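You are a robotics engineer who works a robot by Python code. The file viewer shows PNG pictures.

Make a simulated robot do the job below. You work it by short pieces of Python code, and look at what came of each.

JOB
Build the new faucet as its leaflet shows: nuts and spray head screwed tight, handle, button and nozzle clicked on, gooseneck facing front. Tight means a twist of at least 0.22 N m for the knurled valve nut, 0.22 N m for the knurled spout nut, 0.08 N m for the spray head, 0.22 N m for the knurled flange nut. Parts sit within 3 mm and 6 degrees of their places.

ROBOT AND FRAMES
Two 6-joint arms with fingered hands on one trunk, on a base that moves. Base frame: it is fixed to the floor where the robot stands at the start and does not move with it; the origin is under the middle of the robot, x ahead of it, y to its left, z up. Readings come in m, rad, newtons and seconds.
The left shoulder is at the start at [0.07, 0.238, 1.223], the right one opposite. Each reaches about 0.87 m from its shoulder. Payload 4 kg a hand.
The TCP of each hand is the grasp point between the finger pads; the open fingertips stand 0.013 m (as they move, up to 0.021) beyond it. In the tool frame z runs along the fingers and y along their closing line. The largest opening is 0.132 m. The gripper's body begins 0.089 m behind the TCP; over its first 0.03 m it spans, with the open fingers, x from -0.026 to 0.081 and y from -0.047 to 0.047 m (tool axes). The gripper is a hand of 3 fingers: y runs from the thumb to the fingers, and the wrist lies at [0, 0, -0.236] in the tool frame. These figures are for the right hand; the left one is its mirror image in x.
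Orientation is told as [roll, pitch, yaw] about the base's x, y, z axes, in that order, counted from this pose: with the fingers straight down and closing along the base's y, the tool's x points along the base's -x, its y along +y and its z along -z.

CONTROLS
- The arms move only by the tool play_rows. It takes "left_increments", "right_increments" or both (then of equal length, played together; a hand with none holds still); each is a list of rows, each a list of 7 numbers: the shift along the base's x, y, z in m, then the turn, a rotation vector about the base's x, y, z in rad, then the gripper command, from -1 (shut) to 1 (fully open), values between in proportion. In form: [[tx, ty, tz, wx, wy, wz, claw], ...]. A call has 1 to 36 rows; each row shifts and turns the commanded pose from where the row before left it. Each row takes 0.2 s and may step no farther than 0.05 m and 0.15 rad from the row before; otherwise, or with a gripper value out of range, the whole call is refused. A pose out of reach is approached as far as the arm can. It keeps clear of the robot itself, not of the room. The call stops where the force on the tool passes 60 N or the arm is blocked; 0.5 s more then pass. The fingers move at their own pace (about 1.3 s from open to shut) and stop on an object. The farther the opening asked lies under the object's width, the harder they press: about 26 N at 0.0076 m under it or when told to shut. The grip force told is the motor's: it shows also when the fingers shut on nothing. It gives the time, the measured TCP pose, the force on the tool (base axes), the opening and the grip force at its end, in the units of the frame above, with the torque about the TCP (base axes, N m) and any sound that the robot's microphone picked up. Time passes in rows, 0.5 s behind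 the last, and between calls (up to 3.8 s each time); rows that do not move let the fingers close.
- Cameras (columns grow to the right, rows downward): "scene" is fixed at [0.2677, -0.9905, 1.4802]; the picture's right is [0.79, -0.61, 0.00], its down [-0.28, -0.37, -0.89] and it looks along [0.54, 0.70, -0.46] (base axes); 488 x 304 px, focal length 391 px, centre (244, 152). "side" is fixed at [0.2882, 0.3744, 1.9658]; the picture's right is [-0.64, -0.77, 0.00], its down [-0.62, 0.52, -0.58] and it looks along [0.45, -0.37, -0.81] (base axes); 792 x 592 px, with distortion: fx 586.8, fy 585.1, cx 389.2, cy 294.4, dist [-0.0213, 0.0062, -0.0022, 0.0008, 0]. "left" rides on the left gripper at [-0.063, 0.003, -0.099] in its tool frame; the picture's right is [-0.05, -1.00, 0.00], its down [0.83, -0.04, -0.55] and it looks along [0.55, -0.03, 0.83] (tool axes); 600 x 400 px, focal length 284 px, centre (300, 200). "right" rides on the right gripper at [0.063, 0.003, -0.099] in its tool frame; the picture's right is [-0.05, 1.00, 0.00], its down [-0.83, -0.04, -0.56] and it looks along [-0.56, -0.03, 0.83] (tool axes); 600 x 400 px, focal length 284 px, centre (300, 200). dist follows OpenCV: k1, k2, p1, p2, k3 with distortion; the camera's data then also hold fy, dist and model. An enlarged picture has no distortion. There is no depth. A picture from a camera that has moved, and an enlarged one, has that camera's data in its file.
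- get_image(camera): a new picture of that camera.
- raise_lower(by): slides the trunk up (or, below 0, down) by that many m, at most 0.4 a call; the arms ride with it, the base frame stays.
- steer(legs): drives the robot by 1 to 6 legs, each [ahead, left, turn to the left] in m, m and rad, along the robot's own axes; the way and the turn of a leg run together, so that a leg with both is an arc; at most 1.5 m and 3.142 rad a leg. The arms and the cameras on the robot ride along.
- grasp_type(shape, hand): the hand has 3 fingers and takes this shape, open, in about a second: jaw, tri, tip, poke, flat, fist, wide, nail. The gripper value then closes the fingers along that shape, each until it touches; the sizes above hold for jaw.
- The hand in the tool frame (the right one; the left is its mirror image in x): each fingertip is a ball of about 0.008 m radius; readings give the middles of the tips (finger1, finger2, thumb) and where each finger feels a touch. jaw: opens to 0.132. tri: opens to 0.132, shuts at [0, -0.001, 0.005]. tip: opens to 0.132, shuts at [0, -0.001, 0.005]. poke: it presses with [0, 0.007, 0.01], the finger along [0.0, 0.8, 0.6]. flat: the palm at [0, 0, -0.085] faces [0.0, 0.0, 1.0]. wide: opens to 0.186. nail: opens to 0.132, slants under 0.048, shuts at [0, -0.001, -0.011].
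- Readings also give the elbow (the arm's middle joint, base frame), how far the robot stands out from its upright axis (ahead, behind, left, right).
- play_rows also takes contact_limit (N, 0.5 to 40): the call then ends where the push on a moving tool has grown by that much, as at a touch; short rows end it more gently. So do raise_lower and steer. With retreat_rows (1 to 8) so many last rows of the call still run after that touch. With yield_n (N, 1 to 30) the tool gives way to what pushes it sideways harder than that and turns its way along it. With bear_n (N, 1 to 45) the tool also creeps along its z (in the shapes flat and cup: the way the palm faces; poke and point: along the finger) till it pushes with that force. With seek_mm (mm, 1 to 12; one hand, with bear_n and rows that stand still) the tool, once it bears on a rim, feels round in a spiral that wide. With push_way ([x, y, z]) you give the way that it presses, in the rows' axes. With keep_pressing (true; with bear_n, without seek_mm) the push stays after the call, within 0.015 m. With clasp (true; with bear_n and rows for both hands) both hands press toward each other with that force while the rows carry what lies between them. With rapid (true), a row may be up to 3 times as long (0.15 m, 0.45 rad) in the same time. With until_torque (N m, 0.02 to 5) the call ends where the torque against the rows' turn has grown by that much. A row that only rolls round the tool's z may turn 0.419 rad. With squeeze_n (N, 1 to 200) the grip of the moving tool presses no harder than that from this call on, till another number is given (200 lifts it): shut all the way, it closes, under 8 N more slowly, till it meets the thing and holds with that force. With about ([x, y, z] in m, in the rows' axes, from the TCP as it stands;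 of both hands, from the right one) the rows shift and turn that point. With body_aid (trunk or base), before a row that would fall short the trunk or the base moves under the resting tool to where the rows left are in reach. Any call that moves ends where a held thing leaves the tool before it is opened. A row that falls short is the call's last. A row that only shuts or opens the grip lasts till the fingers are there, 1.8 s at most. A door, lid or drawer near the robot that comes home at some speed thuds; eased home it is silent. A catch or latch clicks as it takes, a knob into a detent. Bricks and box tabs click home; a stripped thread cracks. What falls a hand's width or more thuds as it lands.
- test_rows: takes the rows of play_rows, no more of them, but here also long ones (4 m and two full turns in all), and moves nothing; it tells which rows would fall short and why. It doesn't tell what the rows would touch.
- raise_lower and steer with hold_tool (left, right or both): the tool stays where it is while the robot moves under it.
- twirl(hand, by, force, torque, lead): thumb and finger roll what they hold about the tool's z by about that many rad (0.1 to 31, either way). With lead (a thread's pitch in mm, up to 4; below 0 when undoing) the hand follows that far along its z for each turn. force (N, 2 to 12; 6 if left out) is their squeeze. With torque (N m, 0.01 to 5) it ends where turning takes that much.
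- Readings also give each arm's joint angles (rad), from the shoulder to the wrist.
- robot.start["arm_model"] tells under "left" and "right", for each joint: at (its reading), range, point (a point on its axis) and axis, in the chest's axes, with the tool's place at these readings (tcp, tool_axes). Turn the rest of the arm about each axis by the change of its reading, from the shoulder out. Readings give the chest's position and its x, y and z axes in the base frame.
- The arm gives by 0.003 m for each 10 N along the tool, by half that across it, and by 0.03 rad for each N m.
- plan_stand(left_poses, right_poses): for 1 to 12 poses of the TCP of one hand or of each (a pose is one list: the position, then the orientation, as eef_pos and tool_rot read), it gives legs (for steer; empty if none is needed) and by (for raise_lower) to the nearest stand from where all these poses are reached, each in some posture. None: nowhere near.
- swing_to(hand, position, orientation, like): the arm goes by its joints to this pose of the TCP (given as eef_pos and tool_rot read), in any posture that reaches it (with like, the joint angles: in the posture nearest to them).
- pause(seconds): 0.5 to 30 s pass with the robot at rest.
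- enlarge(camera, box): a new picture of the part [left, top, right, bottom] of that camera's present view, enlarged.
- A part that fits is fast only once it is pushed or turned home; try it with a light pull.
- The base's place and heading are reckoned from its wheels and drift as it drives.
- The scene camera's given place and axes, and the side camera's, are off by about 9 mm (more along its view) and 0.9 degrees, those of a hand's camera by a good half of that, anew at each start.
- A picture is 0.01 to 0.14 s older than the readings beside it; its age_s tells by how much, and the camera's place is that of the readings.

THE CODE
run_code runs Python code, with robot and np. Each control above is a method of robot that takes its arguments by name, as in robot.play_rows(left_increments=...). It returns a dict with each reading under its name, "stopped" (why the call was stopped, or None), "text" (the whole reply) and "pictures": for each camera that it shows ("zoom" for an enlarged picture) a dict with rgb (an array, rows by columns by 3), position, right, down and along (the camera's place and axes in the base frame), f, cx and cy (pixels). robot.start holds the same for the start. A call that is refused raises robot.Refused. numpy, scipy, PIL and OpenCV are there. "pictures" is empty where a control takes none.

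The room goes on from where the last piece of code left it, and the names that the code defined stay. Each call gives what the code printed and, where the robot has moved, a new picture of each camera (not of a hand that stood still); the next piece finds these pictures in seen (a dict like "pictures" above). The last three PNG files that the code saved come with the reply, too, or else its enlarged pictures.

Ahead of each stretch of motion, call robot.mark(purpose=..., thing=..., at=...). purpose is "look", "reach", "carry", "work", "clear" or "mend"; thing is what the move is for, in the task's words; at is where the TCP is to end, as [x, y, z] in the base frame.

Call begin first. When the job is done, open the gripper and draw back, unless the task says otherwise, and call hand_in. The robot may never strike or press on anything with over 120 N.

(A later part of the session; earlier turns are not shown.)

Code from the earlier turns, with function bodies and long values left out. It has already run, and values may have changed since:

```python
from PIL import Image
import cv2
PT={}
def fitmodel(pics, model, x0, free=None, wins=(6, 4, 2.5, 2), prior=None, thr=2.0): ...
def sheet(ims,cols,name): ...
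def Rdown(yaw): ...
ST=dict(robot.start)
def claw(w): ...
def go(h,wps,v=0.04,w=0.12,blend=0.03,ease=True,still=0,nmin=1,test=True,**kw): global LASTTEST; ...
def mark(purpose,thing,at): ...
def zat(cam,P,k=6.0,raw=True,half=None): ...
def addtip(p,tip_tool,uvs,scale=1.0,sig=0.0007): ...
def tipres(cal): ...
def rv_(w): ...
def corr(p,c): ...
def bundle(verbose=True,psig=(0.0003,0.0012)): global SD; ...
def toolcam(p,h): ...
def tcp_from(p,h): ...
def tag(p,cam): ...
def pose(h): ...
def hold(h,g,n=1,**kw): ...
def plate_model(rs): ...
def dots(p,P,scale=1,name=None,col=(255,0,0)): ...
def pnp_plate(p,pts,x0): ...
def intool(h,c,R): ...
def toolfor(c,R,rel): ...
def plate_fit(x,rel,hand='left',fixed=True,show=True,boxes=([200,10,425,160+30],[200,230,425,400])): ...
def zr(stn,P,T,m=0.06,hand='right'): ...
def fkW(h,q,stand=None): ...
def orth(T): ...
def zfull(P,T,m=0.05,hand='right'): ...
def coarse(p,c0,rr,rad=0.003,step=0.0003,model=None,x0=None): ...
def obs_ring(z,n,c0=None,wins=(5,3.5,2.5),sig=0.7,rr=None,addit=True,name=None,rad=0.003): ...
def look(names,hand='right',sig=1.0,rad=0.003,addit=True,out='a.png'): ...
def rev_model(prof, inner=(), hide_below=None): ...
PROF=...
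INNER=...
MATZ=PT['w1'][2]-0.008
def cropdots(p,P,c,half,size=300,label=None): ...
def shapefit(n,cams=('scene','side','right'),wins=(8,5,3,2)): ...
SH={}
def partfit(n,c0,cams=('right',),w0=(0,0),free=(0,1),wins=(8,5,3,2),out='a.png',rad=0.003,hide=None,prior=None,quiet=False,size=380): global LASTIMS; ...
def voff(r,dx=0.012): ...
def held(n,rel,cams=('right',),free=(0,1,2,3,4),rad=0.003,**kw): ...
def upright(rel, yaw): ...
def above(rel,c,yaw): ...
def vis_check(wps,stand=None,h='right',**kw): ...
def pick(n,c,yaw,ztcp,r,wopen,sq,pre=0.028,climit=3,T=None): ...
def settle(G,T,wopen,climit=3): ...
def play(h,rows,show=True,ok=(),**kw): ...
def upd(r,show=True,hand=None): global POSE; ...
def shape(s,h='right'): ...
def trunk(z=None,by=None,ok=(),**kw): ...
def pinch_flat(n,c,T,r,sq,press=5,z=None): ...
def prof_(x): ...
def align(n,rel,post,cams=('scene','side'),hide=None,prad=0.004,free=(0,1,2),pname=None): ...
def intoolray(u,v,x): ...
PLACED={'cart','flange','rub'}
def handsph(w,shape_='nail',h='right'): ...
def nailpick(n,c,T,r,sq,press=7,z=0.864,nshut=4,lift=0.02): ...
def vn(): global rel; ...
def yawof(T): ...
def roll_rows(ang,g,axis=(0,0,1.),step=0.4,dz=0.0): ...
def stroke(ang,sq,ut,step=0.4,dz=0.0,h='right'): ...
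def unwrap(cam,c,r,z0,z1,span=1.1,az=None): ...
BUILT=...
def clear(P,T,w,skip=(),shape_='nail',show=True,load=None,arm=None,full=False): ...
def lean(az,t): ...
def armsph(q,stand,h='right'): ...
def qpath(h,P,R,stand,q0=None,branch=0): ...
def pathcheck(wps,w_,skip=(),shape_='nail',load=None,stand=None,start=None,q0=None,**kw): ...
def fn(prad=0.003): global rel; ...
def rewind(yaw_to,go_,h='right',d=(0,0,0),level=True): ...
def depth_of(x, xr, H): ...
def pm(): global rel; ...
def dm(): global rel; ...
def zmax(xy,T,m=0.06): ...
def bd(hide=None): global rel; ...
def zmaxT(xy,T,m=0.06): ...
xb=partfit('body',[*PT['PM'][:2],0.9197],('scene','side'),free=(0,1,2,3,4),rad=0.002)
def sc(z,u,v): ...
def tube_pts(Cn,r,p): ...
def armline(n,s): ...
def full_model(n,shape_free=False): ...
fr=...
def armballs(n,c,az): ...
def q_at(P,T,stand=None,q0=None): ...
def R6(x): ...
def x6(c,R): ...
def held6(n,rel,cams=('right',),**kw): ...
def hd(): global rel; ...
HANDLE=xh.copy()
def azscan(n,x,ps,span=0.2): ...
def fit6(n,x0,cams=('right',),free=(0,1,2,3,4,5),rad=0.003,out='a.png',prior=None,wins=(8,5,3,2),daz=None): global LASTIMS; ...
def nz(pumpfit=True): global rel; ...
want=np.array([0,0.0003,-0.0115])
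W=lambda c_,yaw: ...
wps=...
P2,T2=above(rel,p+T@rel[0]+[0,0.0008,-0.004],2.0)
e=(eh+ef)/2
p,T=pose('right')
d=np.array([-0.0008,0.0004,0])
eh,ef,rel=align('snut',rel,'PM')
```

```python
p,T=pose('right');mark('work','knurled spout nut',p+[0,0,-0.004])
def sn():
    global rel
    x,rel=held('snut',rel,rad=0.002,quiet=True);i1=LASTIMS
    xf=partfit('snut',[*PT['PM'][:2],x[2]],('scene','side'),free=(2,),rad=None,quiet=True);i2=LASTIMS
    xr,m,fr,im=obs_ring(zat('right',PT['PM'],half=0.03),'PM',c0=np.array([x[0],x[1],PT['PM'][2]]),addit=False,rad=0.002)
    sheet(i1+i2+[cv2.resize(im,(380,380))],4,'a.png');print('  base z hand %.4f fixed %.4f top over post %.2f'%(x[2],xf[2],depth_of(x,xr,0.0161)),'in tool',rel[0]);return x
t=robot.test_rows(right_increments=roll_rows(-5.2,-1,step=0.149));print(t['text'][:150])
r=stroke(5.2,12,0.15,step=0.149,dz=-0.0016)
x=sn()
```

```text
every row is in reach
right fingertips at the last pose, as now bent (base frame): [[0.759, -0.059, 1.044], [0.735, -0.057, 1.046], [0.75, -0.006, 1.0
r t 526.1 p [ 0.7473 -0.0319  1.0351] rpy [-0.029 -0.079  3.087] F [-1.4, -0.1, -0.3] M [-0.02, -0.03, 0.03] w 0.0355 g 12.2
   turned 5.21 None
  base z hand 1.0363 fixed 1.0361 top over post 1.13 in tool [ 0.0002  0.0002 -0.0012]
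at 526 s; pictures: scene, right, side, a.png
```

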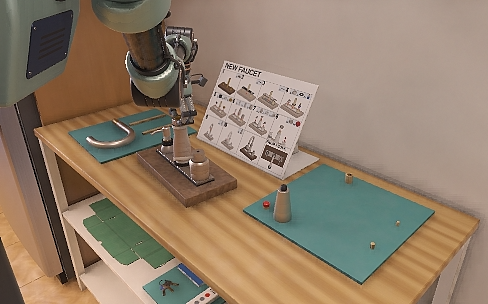

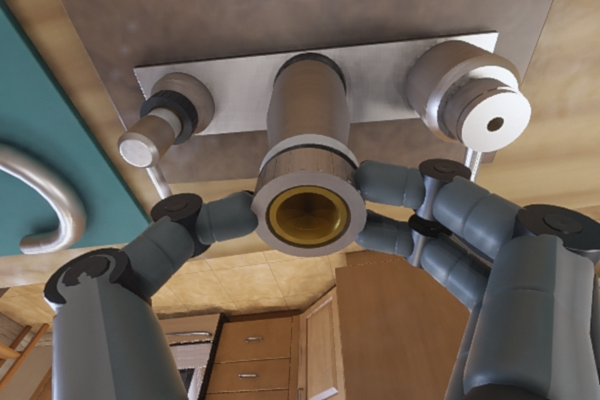

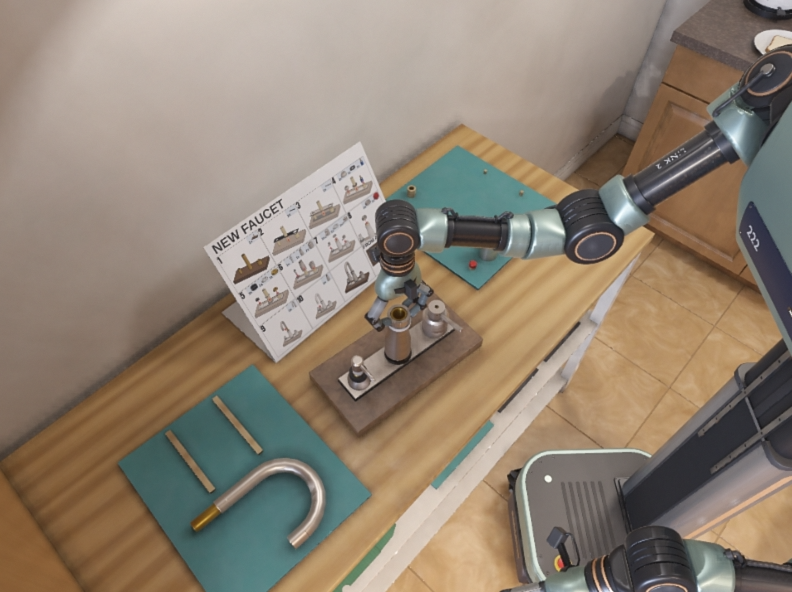

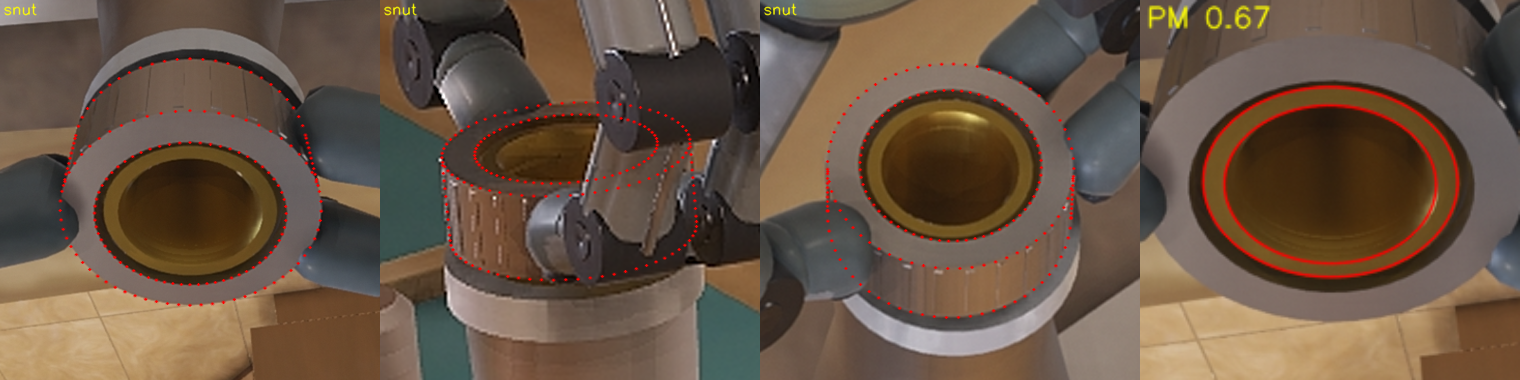

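```python
GO=claw(0.05);AXM=np.array([0.7467,-0.0325])
for i in range(4):
    p,T=pose('right');d=np.array([*(AXM-p[:2])*0.5,np.clip((x[2]-0.0015-p[2])*0.7,-0.0015,0.0015)])
    rewind(2.1,GO,d=d)
    r=stroke(5.4,12,0.12,step=0.4,dz=-0.0012)
    x=sn()
    if r['stopped']: break
```

```text
r t 530.5 p [ 0.7471 -0.0319  1.0356] rpy [0.001 0.003 2.107] F [-0.2, 0.0, 0.1] M [0.01, 0.03, 0.0] w 0.0496 g 0.0
r t 534.5 p [ 0.7456 -0.0327  1.0323] rpy [0.004 0.002 2.984] F [-1.4, 0.1, -0.6] M [0.05, -0.05, 0.06] w 0.0349 g 11.8
   turned 5.41 None
  base z hand 1.0337 fixed 1.0348 top over post -0.22 in tool [-0.0005 -0.0002 -0.0015]
r t 538.9 p [ 0.7486 -0.0305  1.0345] rpy [-0.001  0.003  2.102] F [-0.2, 0.6, 0.5] M [-0.01, 0.05, 0.0] w 0.0496 g 0.1
r t 542.8 p [ 0.7452 -0.0318  1.0314] rpy [-0.    -0.004  2.982] F [-3.9, -0.4, -0.6] M [-0.01, -0.02, 0.0] w 0.0348 g 12.4
   turned 5.40 None
  base z hand 1.0325 fixed 1.0336 top over post -1.68 in tool [ 0.0009  0.0001 -0.0012]
r t 546.9 p [ 0.7481 -0.0311  1.033 ] rpy [0.002 0.003 2.104] F [-0.5, 0.4, -0.1] M [-0.03, 0.01, -0.01] w 0.0496 g 0.0
r t 550.8 p [ 0.7477 -0.0301  1.0305] rpy [ 0.001  0.004 -2.106] F [0.4, 2.8, 0.6] M [0.05, 0.03, -0.26] w 0.0348 g 11.3
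   STOP: stopped in row 14 (right hand): the torque grew by the amount asked 
   turned 4.21 stopped in row 14 (right hand): the torque grew by the amount asked; the commanded pose is now the measured one
  base z hand 1.0310 fixed 1.0323 top over post -5.63 in tool [ 0.0012  0.0013 -0.0005]
at 551 s; pictures: scene, right, side, a.png
```

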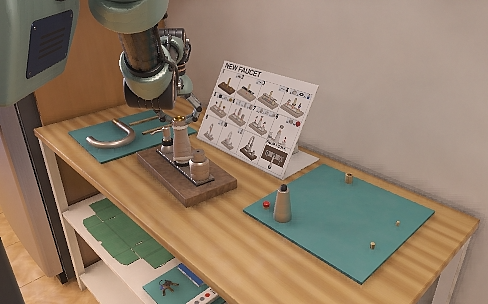

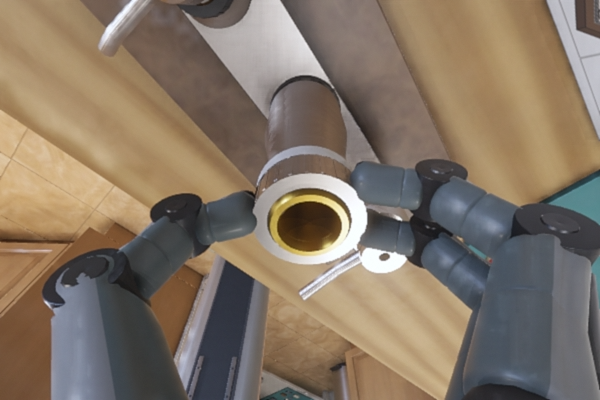

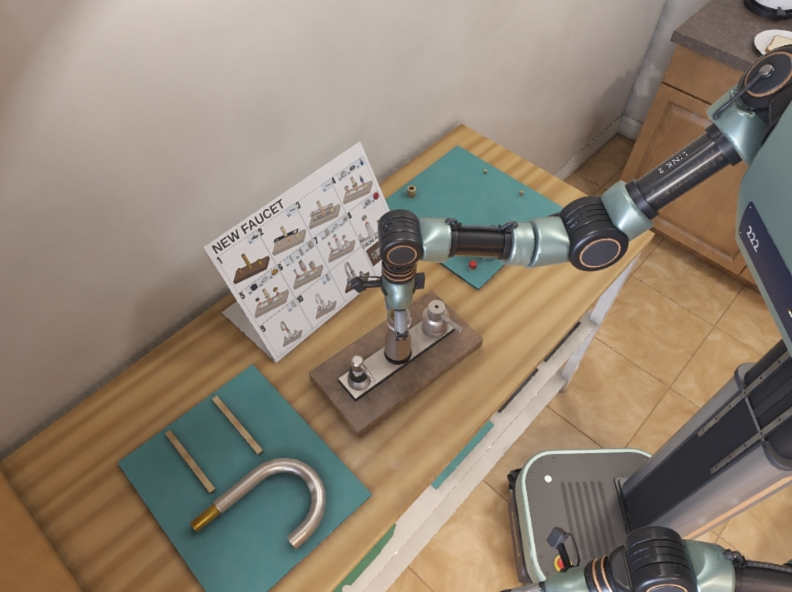

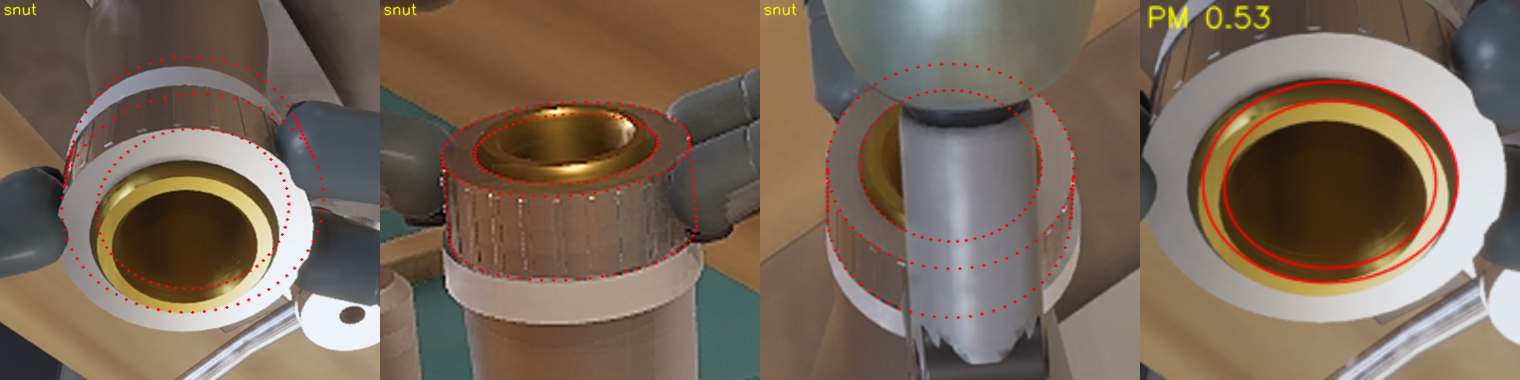

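```python
x=partfit('snut',[0.7462,-0.0335,1.0325],('right',),free=(0,1,2),rad=0.004,out='b.png');rel=intool('right',x[:3],np.eye(3));print(rel[0],ST['right_fingertips'],ST['right_joint angles'])
u1,a0=unwrap('right',x[:3],0.022,0,0.018);U=[u1]
y0=yawof(pose('right')[1])
r=play('right',roll_rows(-0.09,-1,step=0.03)+[[0,0,0,0,0,0,-1.]],squeeze_n=12)
r=play('right',roll_rows(-0.18,-1,step=0.03),squeeze_n=20,until_torque=0.32,ok=('torque',))
print(y0-yawof(pose('right')[1]),ST['right_fingertips'],ST['right_touch'])
x=partfit('snut',x[:3],('right',),free=(0,1,2),rad=0.003,out='b.png');print(intool('right',x[:3],np.eye(3))[0])
U.append(unwrap('right',x[:3],0.022,0,0.018,az=a0)[0]);Image.fromarray(np.vstack(U)).save('a.png')
```

```text
snut right [ 0.7462 -0.0329  1.0318  0.      0.    ] moved [ 0.   0.6 -0.7] fit 0.77
[-0.0031  0.0001 -0.0014] [[0.0115, 0.0237, -0.0114], [-0.0119, 0.0254, -0.011], [0.0003, -0.0263, -0.012]] [0.628, -0.113, 0.0, 1.094, -0.093, -1.717, 1.491]
r t 551.7 p [ 0.7488 -0.0302  1.0307] rpy [ 0.     0.007 -2.191] F [0.6, 2.8, 0.9] M [-0.05, 0.04, 0.16] w 0.0347 g 12.2
r t 554.3 p [ 0.7487 -0.0303  1.0317] rpy [ 0.003  0.009 -2.355] F [4.6, 5.0, 0.4] M [-0.05, 0.0, 0.45] w 0.0329 g 20.4
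0.24911991706441228 [[0.0126, 0.0233, -0.0109], [-0.0119, 0.0254, -0.011], [0.0004, -0.0266, -0.0117]] [[0.0069, 0.0181, -0.0053], [-0.0112, 0.0212, -0.0115], [-0.0029, -0.0199, -0.0104]]
  snut right [ 0.7453 -0.0338  1.0325  0.      0.    ] moved [-0.9 -0.9  0.7] fit 0.75
[-0.0048  0.     -0.0009]
at 554 s; pictures: scene, right, side, b.png, a.png
```

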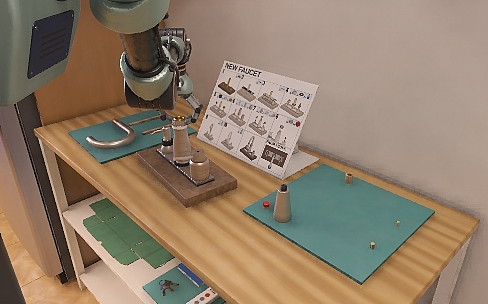

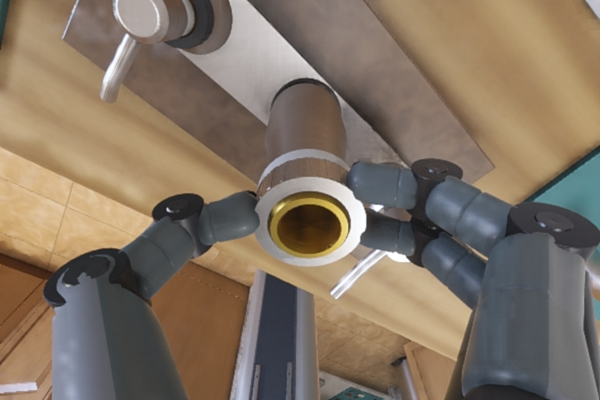

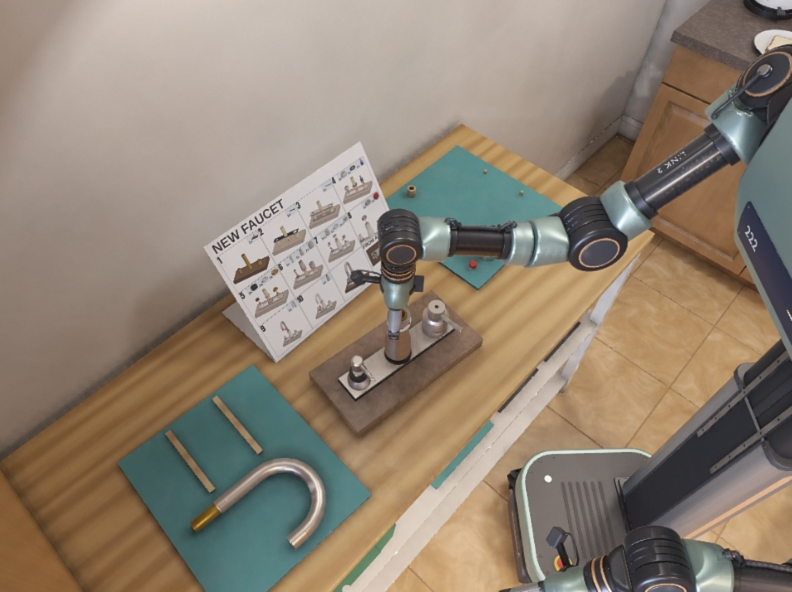

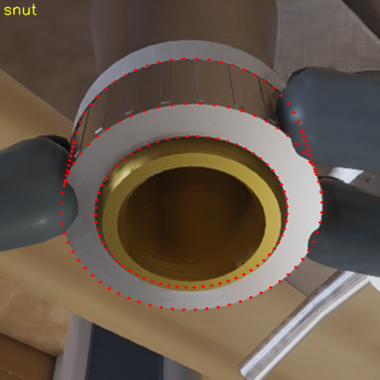

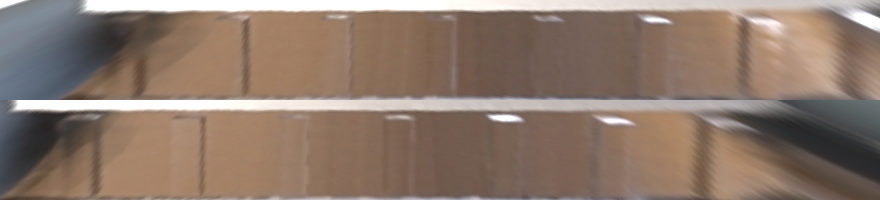

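```python
p,T=pose('right');mark('clear','knurled spout nut',[p[0],p[1],1.075])
play('right',[[0,0,0,0,0,0.05,-1.],[0,0,0,0,0,0,GO]])
BUILT['PM']=(np.array([*PT['PM'][:2],0.903]),np.array([[.028,0],[.0268,.057],[.021,.092],[.023,.122],[.023,.146],[.0157,.146],[.0157,.148]]))
c=SH['btn'][0][:3].copy();g=claw(0.028)
for yaw in(-1.9,-1.7,-1.5,-1.3,-1.1): print(yaw,end=' ');clear([c[0],c[1],0.870],Rdown(yaw),0.028,('btn',))
TU=Rdown(-1.45);G=np.array([c[0],c[1],0.871])-TU@[0,0.0015,0];p,T=pose('right')
wps=[([p[0]-0.001,p[1]-0.001,1.072],Rdown(-2.25),GO),([0.81,-0.16,1.05],Rdown(-1.9),claw(0.04)),([G[0],G[1]+0.03,0.975],Rdown(-1.5),g),([G[0],G[1],0.935],TU,g),([G[0],G[1],0.90],TU,g)]
rows=pathcheck(wps,0.04,v=0.04,blend=0.01)
mark('reach','red button',G)
go('right',wps,v=0.04,blend=0.01)
x=partfit('btn',c,('right',),rad=0.004);i1=LASTIMS
zs=[zat(k,c+[0,0,0.009],half=0.016,raw=False) for k in('right','scene','side')]
sheet(i1+[cropdots(z,np.array([c]),c+[0,0,0.009],0.016,380) for z in zs],4,'a.png')
```

```text
r t 555.6 p [ 0.7468 -0.0314  1.032 ] rpy [ 0.001  0.002 -2.322] F [-0.2, -0.1, 0.4] M [-0.03, 0.01, -0.01] w 0.0496 g 0.1
-1.9 [('spray', 10), ('leaflet', 123), ('PR', 130)]
-1.7 [('spray', 14), ('leaflet', 118), ('PR', 121)]
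-1.5 [('spray', 18), ('leaflet', 114), ('PR', 114)]
-1.3 [('spray', 18), ('PR', 110), ('leaflet', 112)]
-1.1 [('spray', 18), ('PR', 110), ('leaflet', 112)]
13 rows; margins [0.27, 0.24, 0.16, 0.14, 0.12, 0.12, 0.14, 0.18, 0.23, 0.3, 0.38, 0.48, 0.55, 0.58] q [ 0.01  0.48  0.    1.39  0.49 -1.42  0.69] maxdq [0.08 0.09 0.   0.1  0.08 0.1  0.12]
  clear PM:-2 PM:9 PM:21 PM:21 PM:42 PM:71 PR:69 PR:75 PR:94 spray:93 spray:60 spray:34 spray:27 btn:25
r t 559.2 p [ 0.8267 -0.3371  0.9009] rpy [-0.009  0.002 -1.446] F [-0.5, 1.1, -0.4] M [-0.01, -0.03, 0.02] w 0.0269 g 0.0
  btn right [ 0.8277 -0.3379  0.8693  0.      0.    ] moved [-0.2 -1.7  0. ] fit 0.56
at 559 s; pictures: scene, right, side, a.png
```

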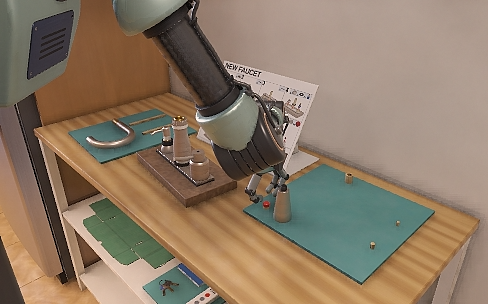

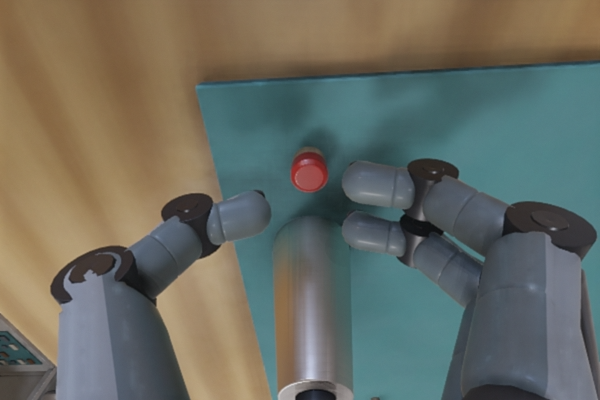

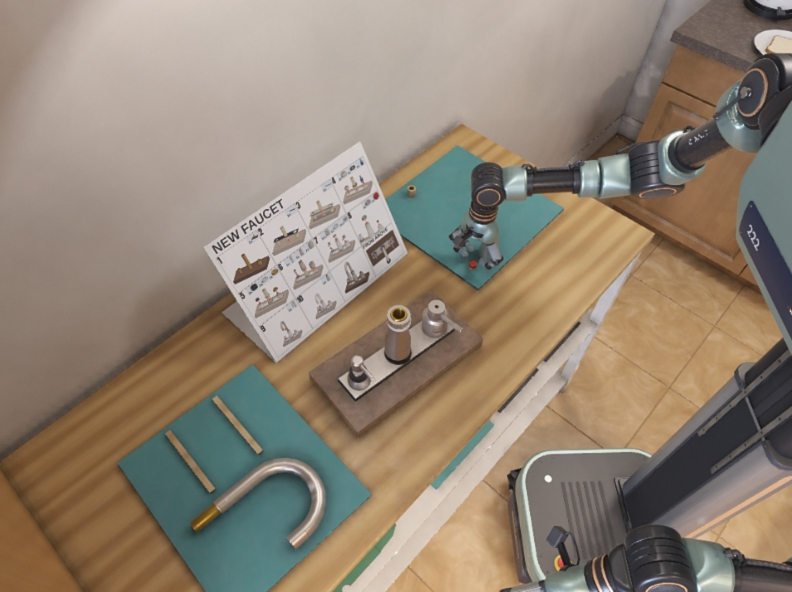

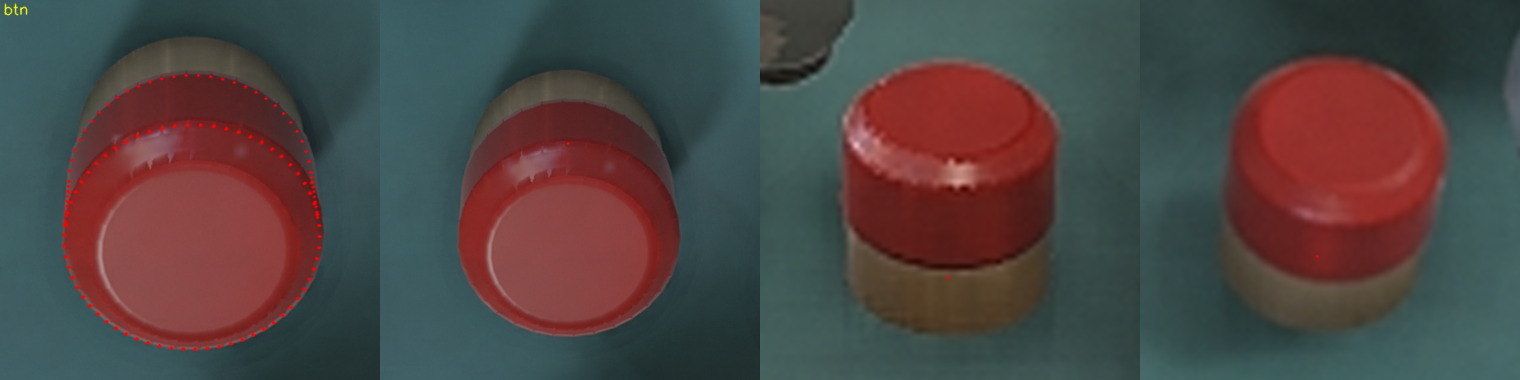

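```python
md=rev_model(lambda x:[(x[5],x[6]),(x[5],x[7]),(x[8],x[9])])
xb,m,fr=fitmodel(zs[1:],md,[*SH['btn'][0][:5],0.0089,0.0073,0.0150,0.0067,0.0172],free=[0,1,5,6,7,8,9],wins=(3,2,2));print(xb,fr)
PROF['btn']=[(xb[5],xb[6]),(xb[5],xb[7]),(xb[8],xb[9])];BTNH=xb[:3].copy()
x=partfit('btn',x[:3],('right',),rad=0.002,out='b.png')
c=x[:3].copy();want=np.array([0,0.0015,-0.0118]);G=np.array([c[0],c[1],MATZ+0.0118])-TU@want;p,_=pose('right')
go('right',[([G[0],G[1],p[2]-0.010],TU),(G,TU)],v=0.008,blend=0.002)
x=partfit('btn',c,('right',),rad=0.003,free=(0,1,2));print(intool('right',x[:3]+[0,0,.0113],np.eye(3))[0])
```

```text
Traceback (most recent call last):
  File "code187", line 2, in <module>
    xb,m,fr=fitmodel(zs[1:],md,[*SH['btn'][0][:5],0.0089,0.0073,0.0150,0.0067,0.0172],free=[0,1,5,6,7,8,9],wins=(3,2,2));print(xb,fr)
            ~~~~~~~~^^^^^^^^^^^^^^^^^^^^^^^^^^^^^^^^^^^^^^^^^^^^^^^^^^^^^^^^^^^^^^^^^^^^^^^^^^^^^^^^^^^^^^^^^^^^^^^^^^^^
  File "code13", line 41, in fitmodel
    s=least_squares(res,x[free],loss='cauchy',f_scale=0.6,x_scale=0.001);x[free]=s.x
  File "code13", line 38, in res
    r=[(((proj(p,model(xx,p)[0])-e[0])*e[1]).sum(1)*np.minimum(1,e[3]/10))[e[2]] for p,e in zip(pics,E)]
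                 ~~~~~^^^^^^
  File "code55", line 27, in f
    return c+P[m]@R.T,c+(P[m]+1e-4*Tn[m])@R.T
             ~^^^
IndexError: boolean index did not match indexed array along axis 0; size of axis is 212 but size of corresponding boolean axis is 232
at 559 s; pictures: none, as the robot has not moved
```

```python
md=rev_model(lambda x:[(x[5],x[6]),(x[5],x[7]),(x[8],x[7]+max(x[9],0.00201))])
xb,m,fr=fitmodel(zs[1:],md,[*SH['btn'][0][:5],0.0089,0.0073,0.0150,0.0067,0.0024],free=[0,1,5,6,7,8,9],wins=(3,2,2));print(xb,fr)
PROF['btn']=[(xb[5],xb[6]),(xb[5],xb[7]),(xb[8],xb[7]+max(xb[9],0.00201))];BTNH=xb[:3].copy()
x=partfit('btn',x[:3],('right',),rad=0.002,out='b.png')
c=x[:3].copy();want=np.array([0,0.0015,-0.0118]);G=np.array([c[0],c[1],MATZ+0.0118])-TU@want;p,_=pose('right')
go('right',[([G[0],G[1],p[2]-0.010],TU),(G,TU)],v=0.008,blend=0.002)
x=partfit('btn',c,('right',),rad=0.003,free=(0,1,2));print(intool('right',x[:3]+[0,0,.0113],np.eye(3))[0])
```

```text
[ 0.8278 -0.3364  0.8693  0.      0.      0.0088  0.0074  0.0153  0.0072  0.002 ] 0.8419689119170984
  btn right [ 0.8278 -0.3377  0.8693  0.      0.    ] moved [0.1 0.2 0. ] fit 0.70
r t 560.9 p [ 0.8272 -0.3371  0.8656] rpy [ 0.002  0.002 -1.454] F [-0.3, -0.8, -0.2] M [0.01, 0.03, 0.0] w 0.0269 g 0.2
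  btn right [ 0.8283 -0.3377  0.868   0.      0.    ] moved [ 0.5  0.  -1.3] fit 0.65
[-0.0006  0.0011 -0.0137]
at 561 s; pictures: scene, right, side, b.png, a.png
```

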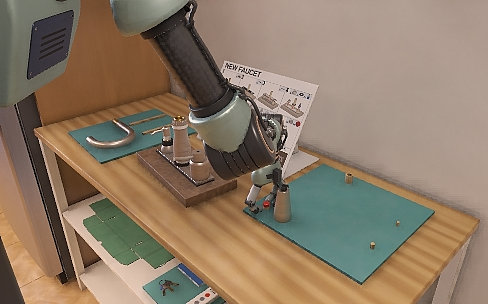

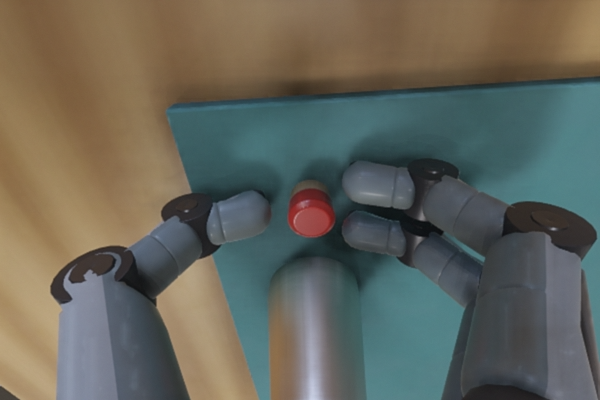

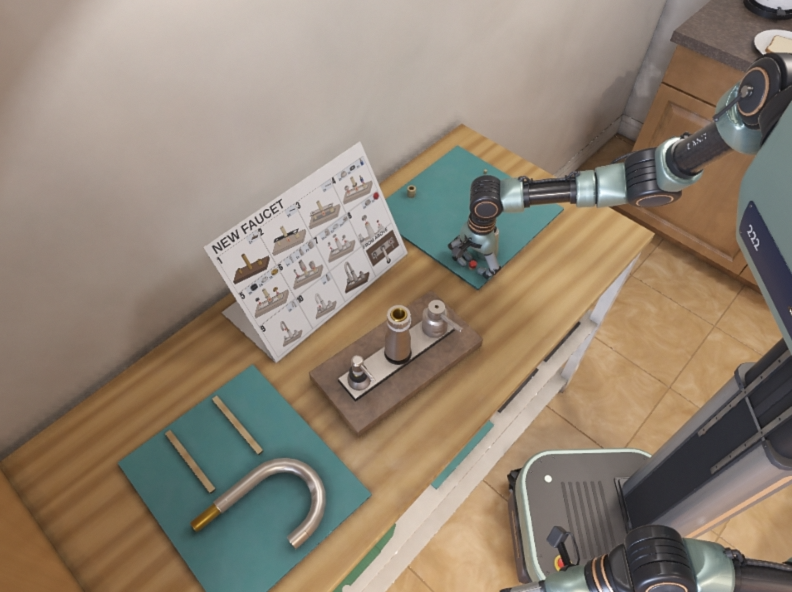

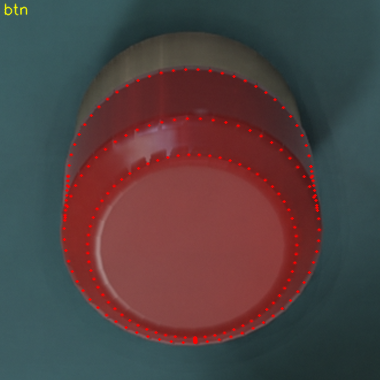

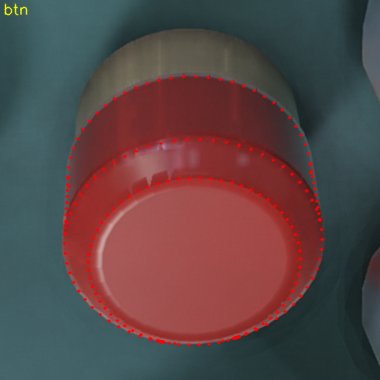

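```python
play('right',[[0,0,0.0022,0,0,0,claw(0.026)]])
x=partfit('btn',x[:3],('right',),rad=0.002,free=(0,1,2));e=intool('right',x[:3]+[0,0,.0113],np.eye(3))[0];print(e)
if -0.0128<e[2]<-0.0100 and abs(e[0])<0.0015:
    rel=intool('right',x[:3],np.eye(3))
    hold('right',-1,2,squeeze_n=6);print(ST['right_fingertips'],ST['right_touch'])
    x,rel=held('btn',rel,rad=0.002);print(rel[0])
```

```text
r t 562.0 p [ 0.8261 -0.3387  0.8685] rpy [ 0.002  0.003 -1.455] F [0.0, -0.3, 0.0] M [0.03, 0.01, 0.03] w 0.0269 g 0.0
  btn right [ 0.8274 -0.3384  0.8688  0.      0.    ] moved [-0.9 -0.8  0.8] fit 0.68
[ 0.0002  0.0013 -0.0116]
r t 563.5 p [ 0.8266 -0.3387  0.8685] rpy [ 0.002  0.003 -1.455] F [0.5, 0.1, 0.3] M [0.02, 0.0, 0.02] w 0.0103 g 4.4
[[0.0122, 0.0133, -0.0106], [-0.0123, 0.0107, -0.0118], [0.0005, -0.0144, -0.0123]] [[0.0082, 0.0083, -0.0092], [-0.0058, 0.0069, -0.011], [0.0006, -0.0085, -0.0121]]
  btn right [ 0.8269 -0.3375  0.8692 -0.0098  0.0193] moved [-0.9  0.9  0.4] fit 0.76
[ 0.0012  0.0005 -0.0007]
at 564 s; pictures: scene, right, side, a.png
```

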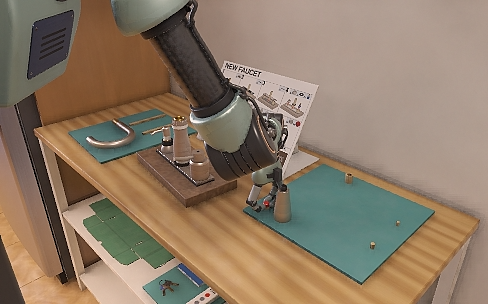

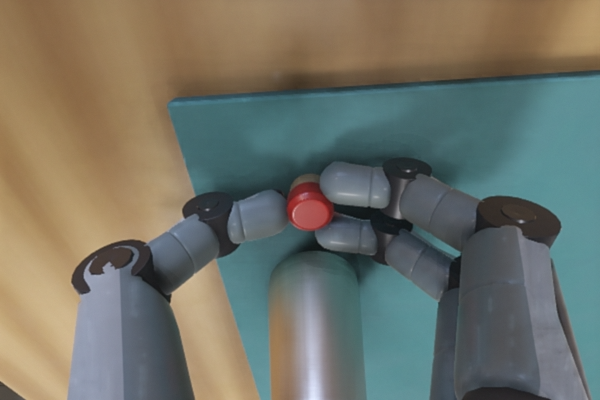

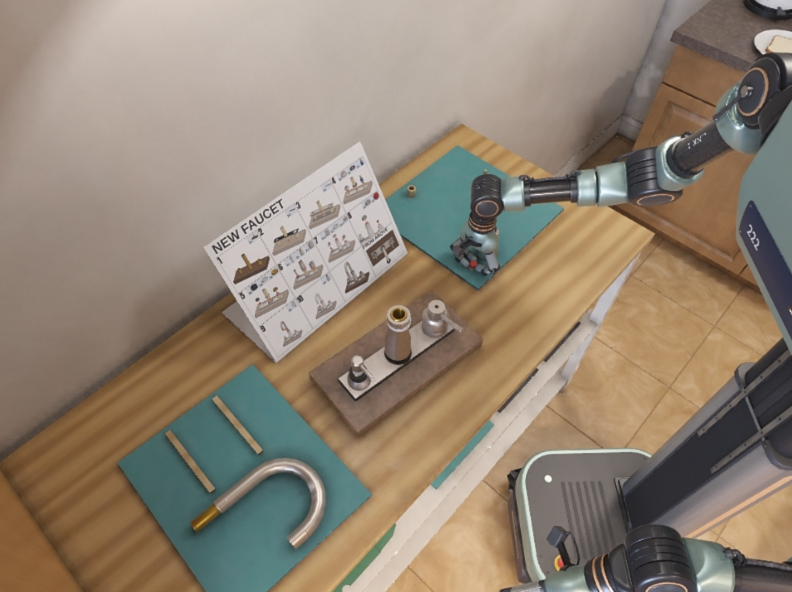

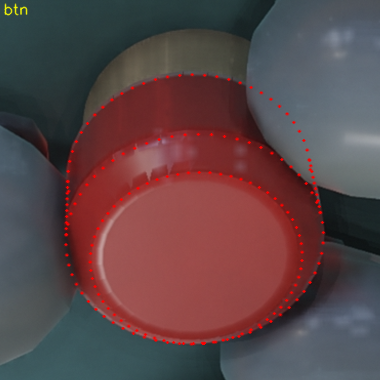

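```python
p,T=pose('right');mark('carry','red button',[PT['PR'][0],PT['PR'][1],0.98])
go('right',[(p+[0,0,0.022],T)],v=0.005)
x,rel=held('btn',rel,rad=0.002);i1=LASTIMS;print(rel[0],ST['right_fingertips'],ST['right_touch'])
zs=[zat(k,x[:3]+[0,0,0.006],half=0.02,raw=False) for k in('scene','side')]
sheet(i1+[cropdots(z,np.array([x[:3]]),x[:3]+[0,0,0.006],0.02,380) for z in zs],3,'a.png')
```

```text
r t 565.1 p [ 0.8262 -0.3388  0.8895] rpy [ 0.002  0.003 -1.456] F [0.3, 1.0, 0.1] M [0.0, -0.03, -0.03] w 0.0092 g 4.3
  btn right [ 0.8263 -0.3379  0.8905 -0.0271  0.0502] moved [-0.2 -0.3  0.2] fit 0.70
[ 0.0009  0.0002 -0.0009] [[0.0124, 0.0118, -0.0118], [-0.0125, 0.011, -0.0112], [0.0005, -0.0144, -0.0123]] [[0.0081, 0.0069, -0.0113], [-0.0069, 0.0073, -0.0112], [0.0008, -0.0083, -0.0119]]
at 565 s; pictures: scene, right, side, a.png
```

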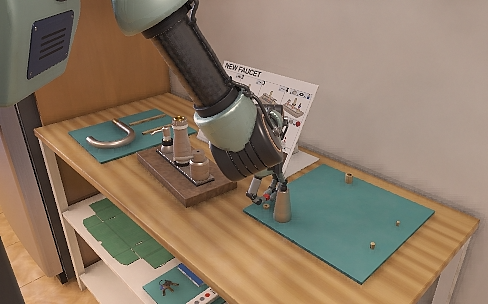

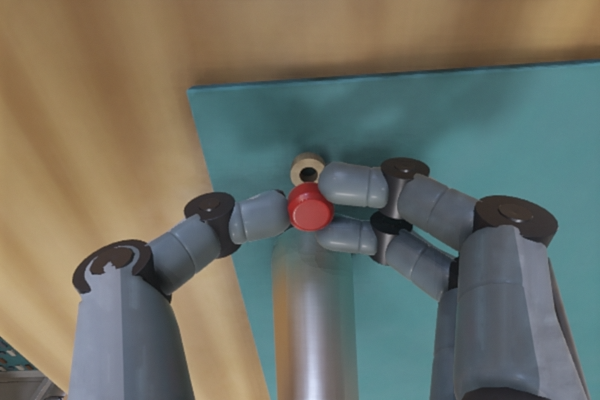

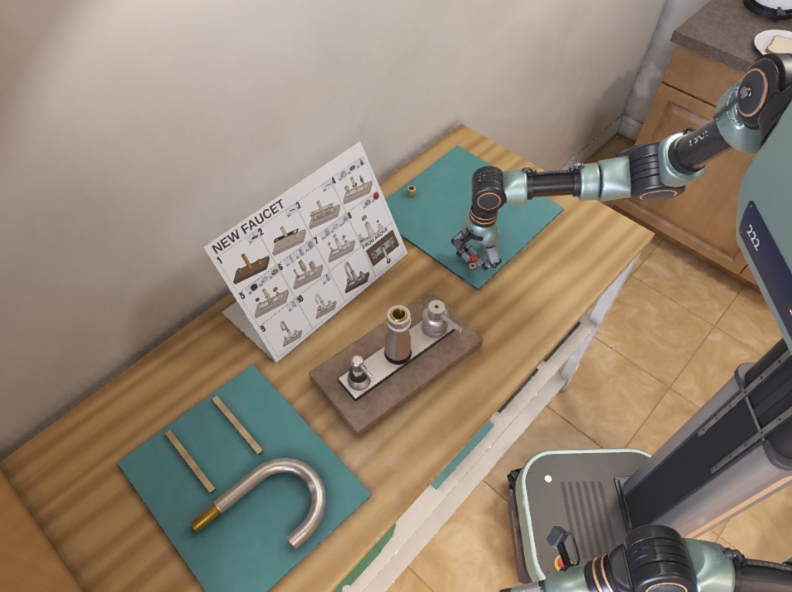

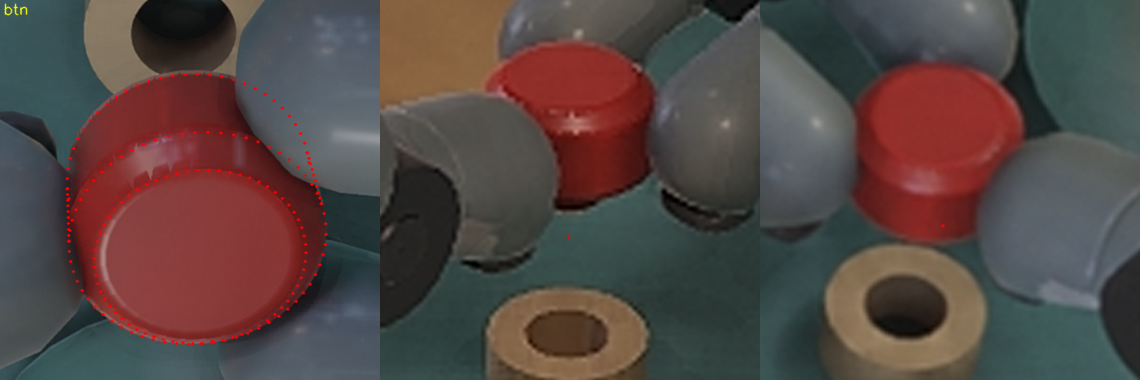

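```python
PLACED.add('btn')
xf,_=held('btn',rel,('scene','side'),rad=0.002,out='b.png')
xx=x.copy();wm=(x[3:5]+xf[3:5])/2;cc=x[:3]+rv_(np.array([*x[3:5],0]))@[0,0,0.013];xx[3:5]=wm;xx[:3]=cc-rv_(np.array([*wm,0]))@[0,0,0.013]
rel=intool('right',xx[:3],rv_(np.array([*wm,0])))
HT=HANDLE[:3]+[0,0,0.0241]
p,T=pose('right');W=lambda c_,yaw:above(rel,c_,yaw)
wps=[([p[0]-0.003,p[1]+0.012,0.93],T),W([0.805,-0.27,1.0],-1.38),W(HT+[0.008,-0.016,0.022],-1.27),W(HT+[0.0015,0,0.004],-1.25)]
rows=pathcheck(wps,0.01,v=0.03,blend=0.008)
go('right',wps,v=0.03,blend=0.008)
PROF['htop']=[(0.0169,0.0182),(0.0169,0.0241)];INNER['htop']=[(0.0041,None)]
def bt():
    global rel
    x,rel=held('btn',rel,rad=0.002,prior=[1,1,1,.02,.02]);i1=LASTIMS
    xf,_=held('btn',rel,('scene','side'),free=(0,1,2),rad=0.003);i2=LASTIMS
    xq=partfit('handle',HANDLE[:3]+[0.0015,0,0],('right',),rad=0.003);i3=LASTIMS
    print('btn-hole hand',((x[:3]-xq[:3]-[0,0,.0241])*1000).round(1),'fixed',((xf[:3]-HT)*1000).round(1),rel[0])
    sheet(i1+i2+i3,4,'a.png');return x,xf,xq
x,xf,xq=bt()
```

```text
btn scene+side [ 0.8274 -0.3367  0.8917 -0.0539  0.0109] moved [1.1 1.2 1.3] fit 0.74
12 rows; margins [0.61, 0.57, 0.5, 0.44, 0.38, 0.33, 0.28, 0.26, 0.24, 0.23, 0.23, 0.27, 0.3] q [ 0.28  0.01  0.    1.48  0.02 -1.71  0.58] maxdq [0.04 0.09 0.   0.08 0.09 0.07 0.04]
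  clear spray:16 spray:22 spray:33 spray:51 spray:73 spray:97 PR:101 PR:75 PR:51 PR:32 PR:23 PR:12 PR:5
r t 567.8 p [ 0.7456 -0.1327  0.9892] rpy [ 0.041  0.034 -1.248] F [-0.6, 0.3, -0.2] M [0.03, 0.0, -0.01] w 0.0092 g 4.7
  btn right [ 0.7457 -0.1315  0.9898  0.0311 -0.0016] moved [-0.1  0.5 -0.4] fit 0.78
  btn scene+side [ 0.7458 -0.1318  0.9891  0.0311 -0.0016] moved [ 0.1 -0.3 -0.7] fit 0.67
  handle right [ 0.7443 -0.1349  0.9587  0.      0.    ] moved [-1.6 -0.2  0. ] fit 0.79
btn-hole hand [1.3 3.4 7. ] fixed [1.3 3.  6.3] [ 0.0012  0.0005 -0.0005]
at 568 s; pictures: scene, right, side, b.png, a.png
```

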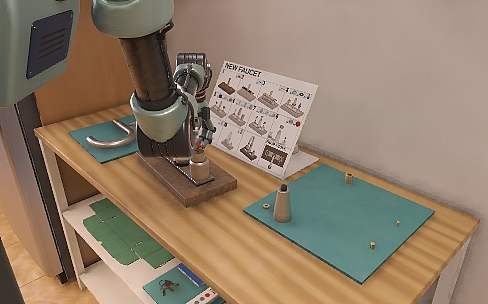

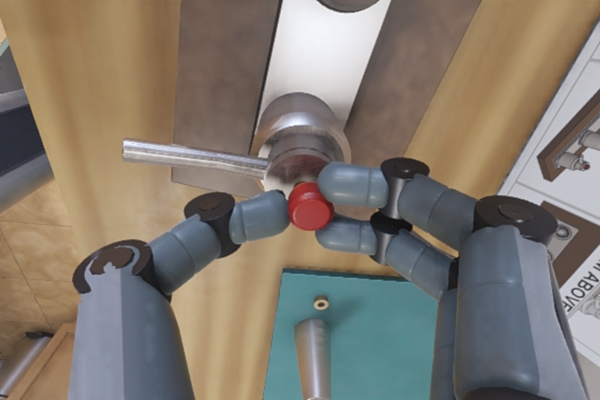

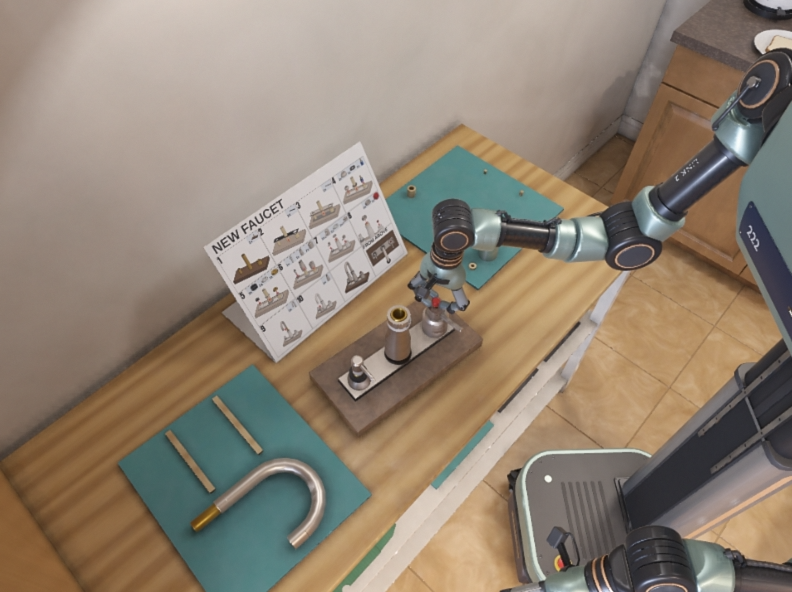

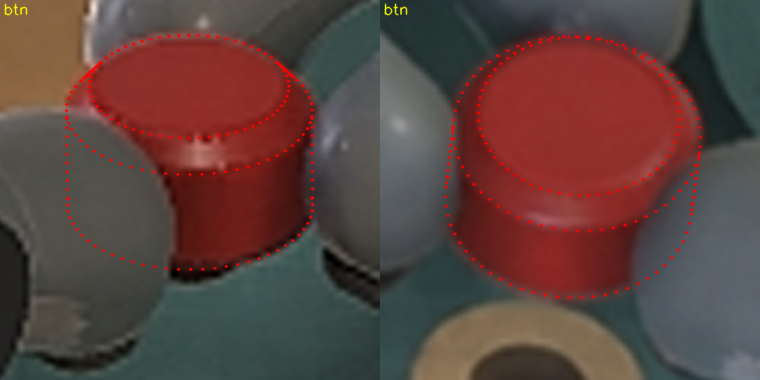

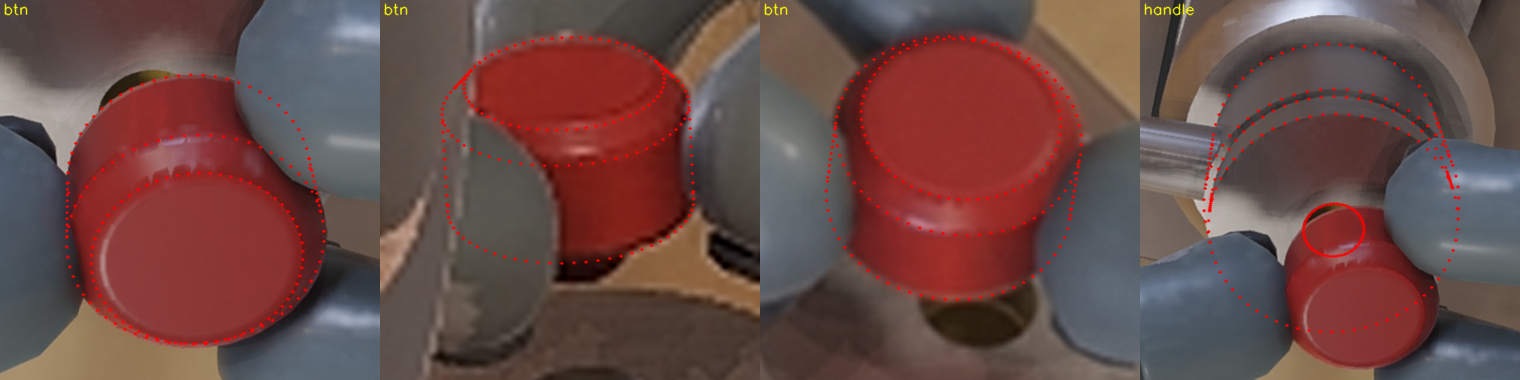

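```python
def btn_move(e,dz,gain=0.85,level=True):
    p,T=pose('right');T2=Rdown(-1.25) if level else T
    peg=rel[0]+rel[1]@[0,0,0.0033];P2=p+T@peg-np.array([e[0]*gain,e[1]*gain,-dz])-T2@peg
    return go('right',[(P2,T2)],v=0.003,nmin=2)
def peg_err(x,xf,xq):
    ax=rv_(np.array([*x[3:5],0]))@[0,0,0.0033];a=x[:3]+ax-xq[:3]-[0,0,.0241];b=xf[:3]+ax-HT;print('  peg tip',(a*1000).round(1),(b*1000).round(1));return (a+b)/2
e=peg_err(x,xf,xq)
btn_move(e,0.003-e[2])
x,xf,xq=bt();e=peg_err(x,xf,xq)
```

```text
peg tip [ 1.3  3.3 10.3] [1.3 2.9 9.6]
r t 569.1 p [ 0.7449 -0.1365  0.9803] rpy [ 0.001  0.007 -1.252] F [-0.3, -0.3, -0.6] M [-0.02, -0.03, -0.02] w 0.0086 g 4.4
  btn right [ 0.745  -0.1348  0.981   0.0063 -0.0007] moved [0.1 0.4 0.2] fit 0.69
  btn scene+side [ 0.7445 -0.1353  0.9818  0.0063 -0.0007] moved [-0.5 -0.5  0.8] fit 0.63
  handle right [ 0.7447 -0.1347  0.9587  0.      0.    ] moved [-1.3  0.1  0. ] fit 0.71
btn-hole hand [ 0.4 -0.1 -1.8] fixed [ 0.1 -0.5 -1. ] [ 0.0015  0.0007 -0.0007]
  peg tip [ 0.4 -0.1  1.5] [ 0.1 -0.5  2.3]
at 569 s; pictures: scene, right, side, a.png
```

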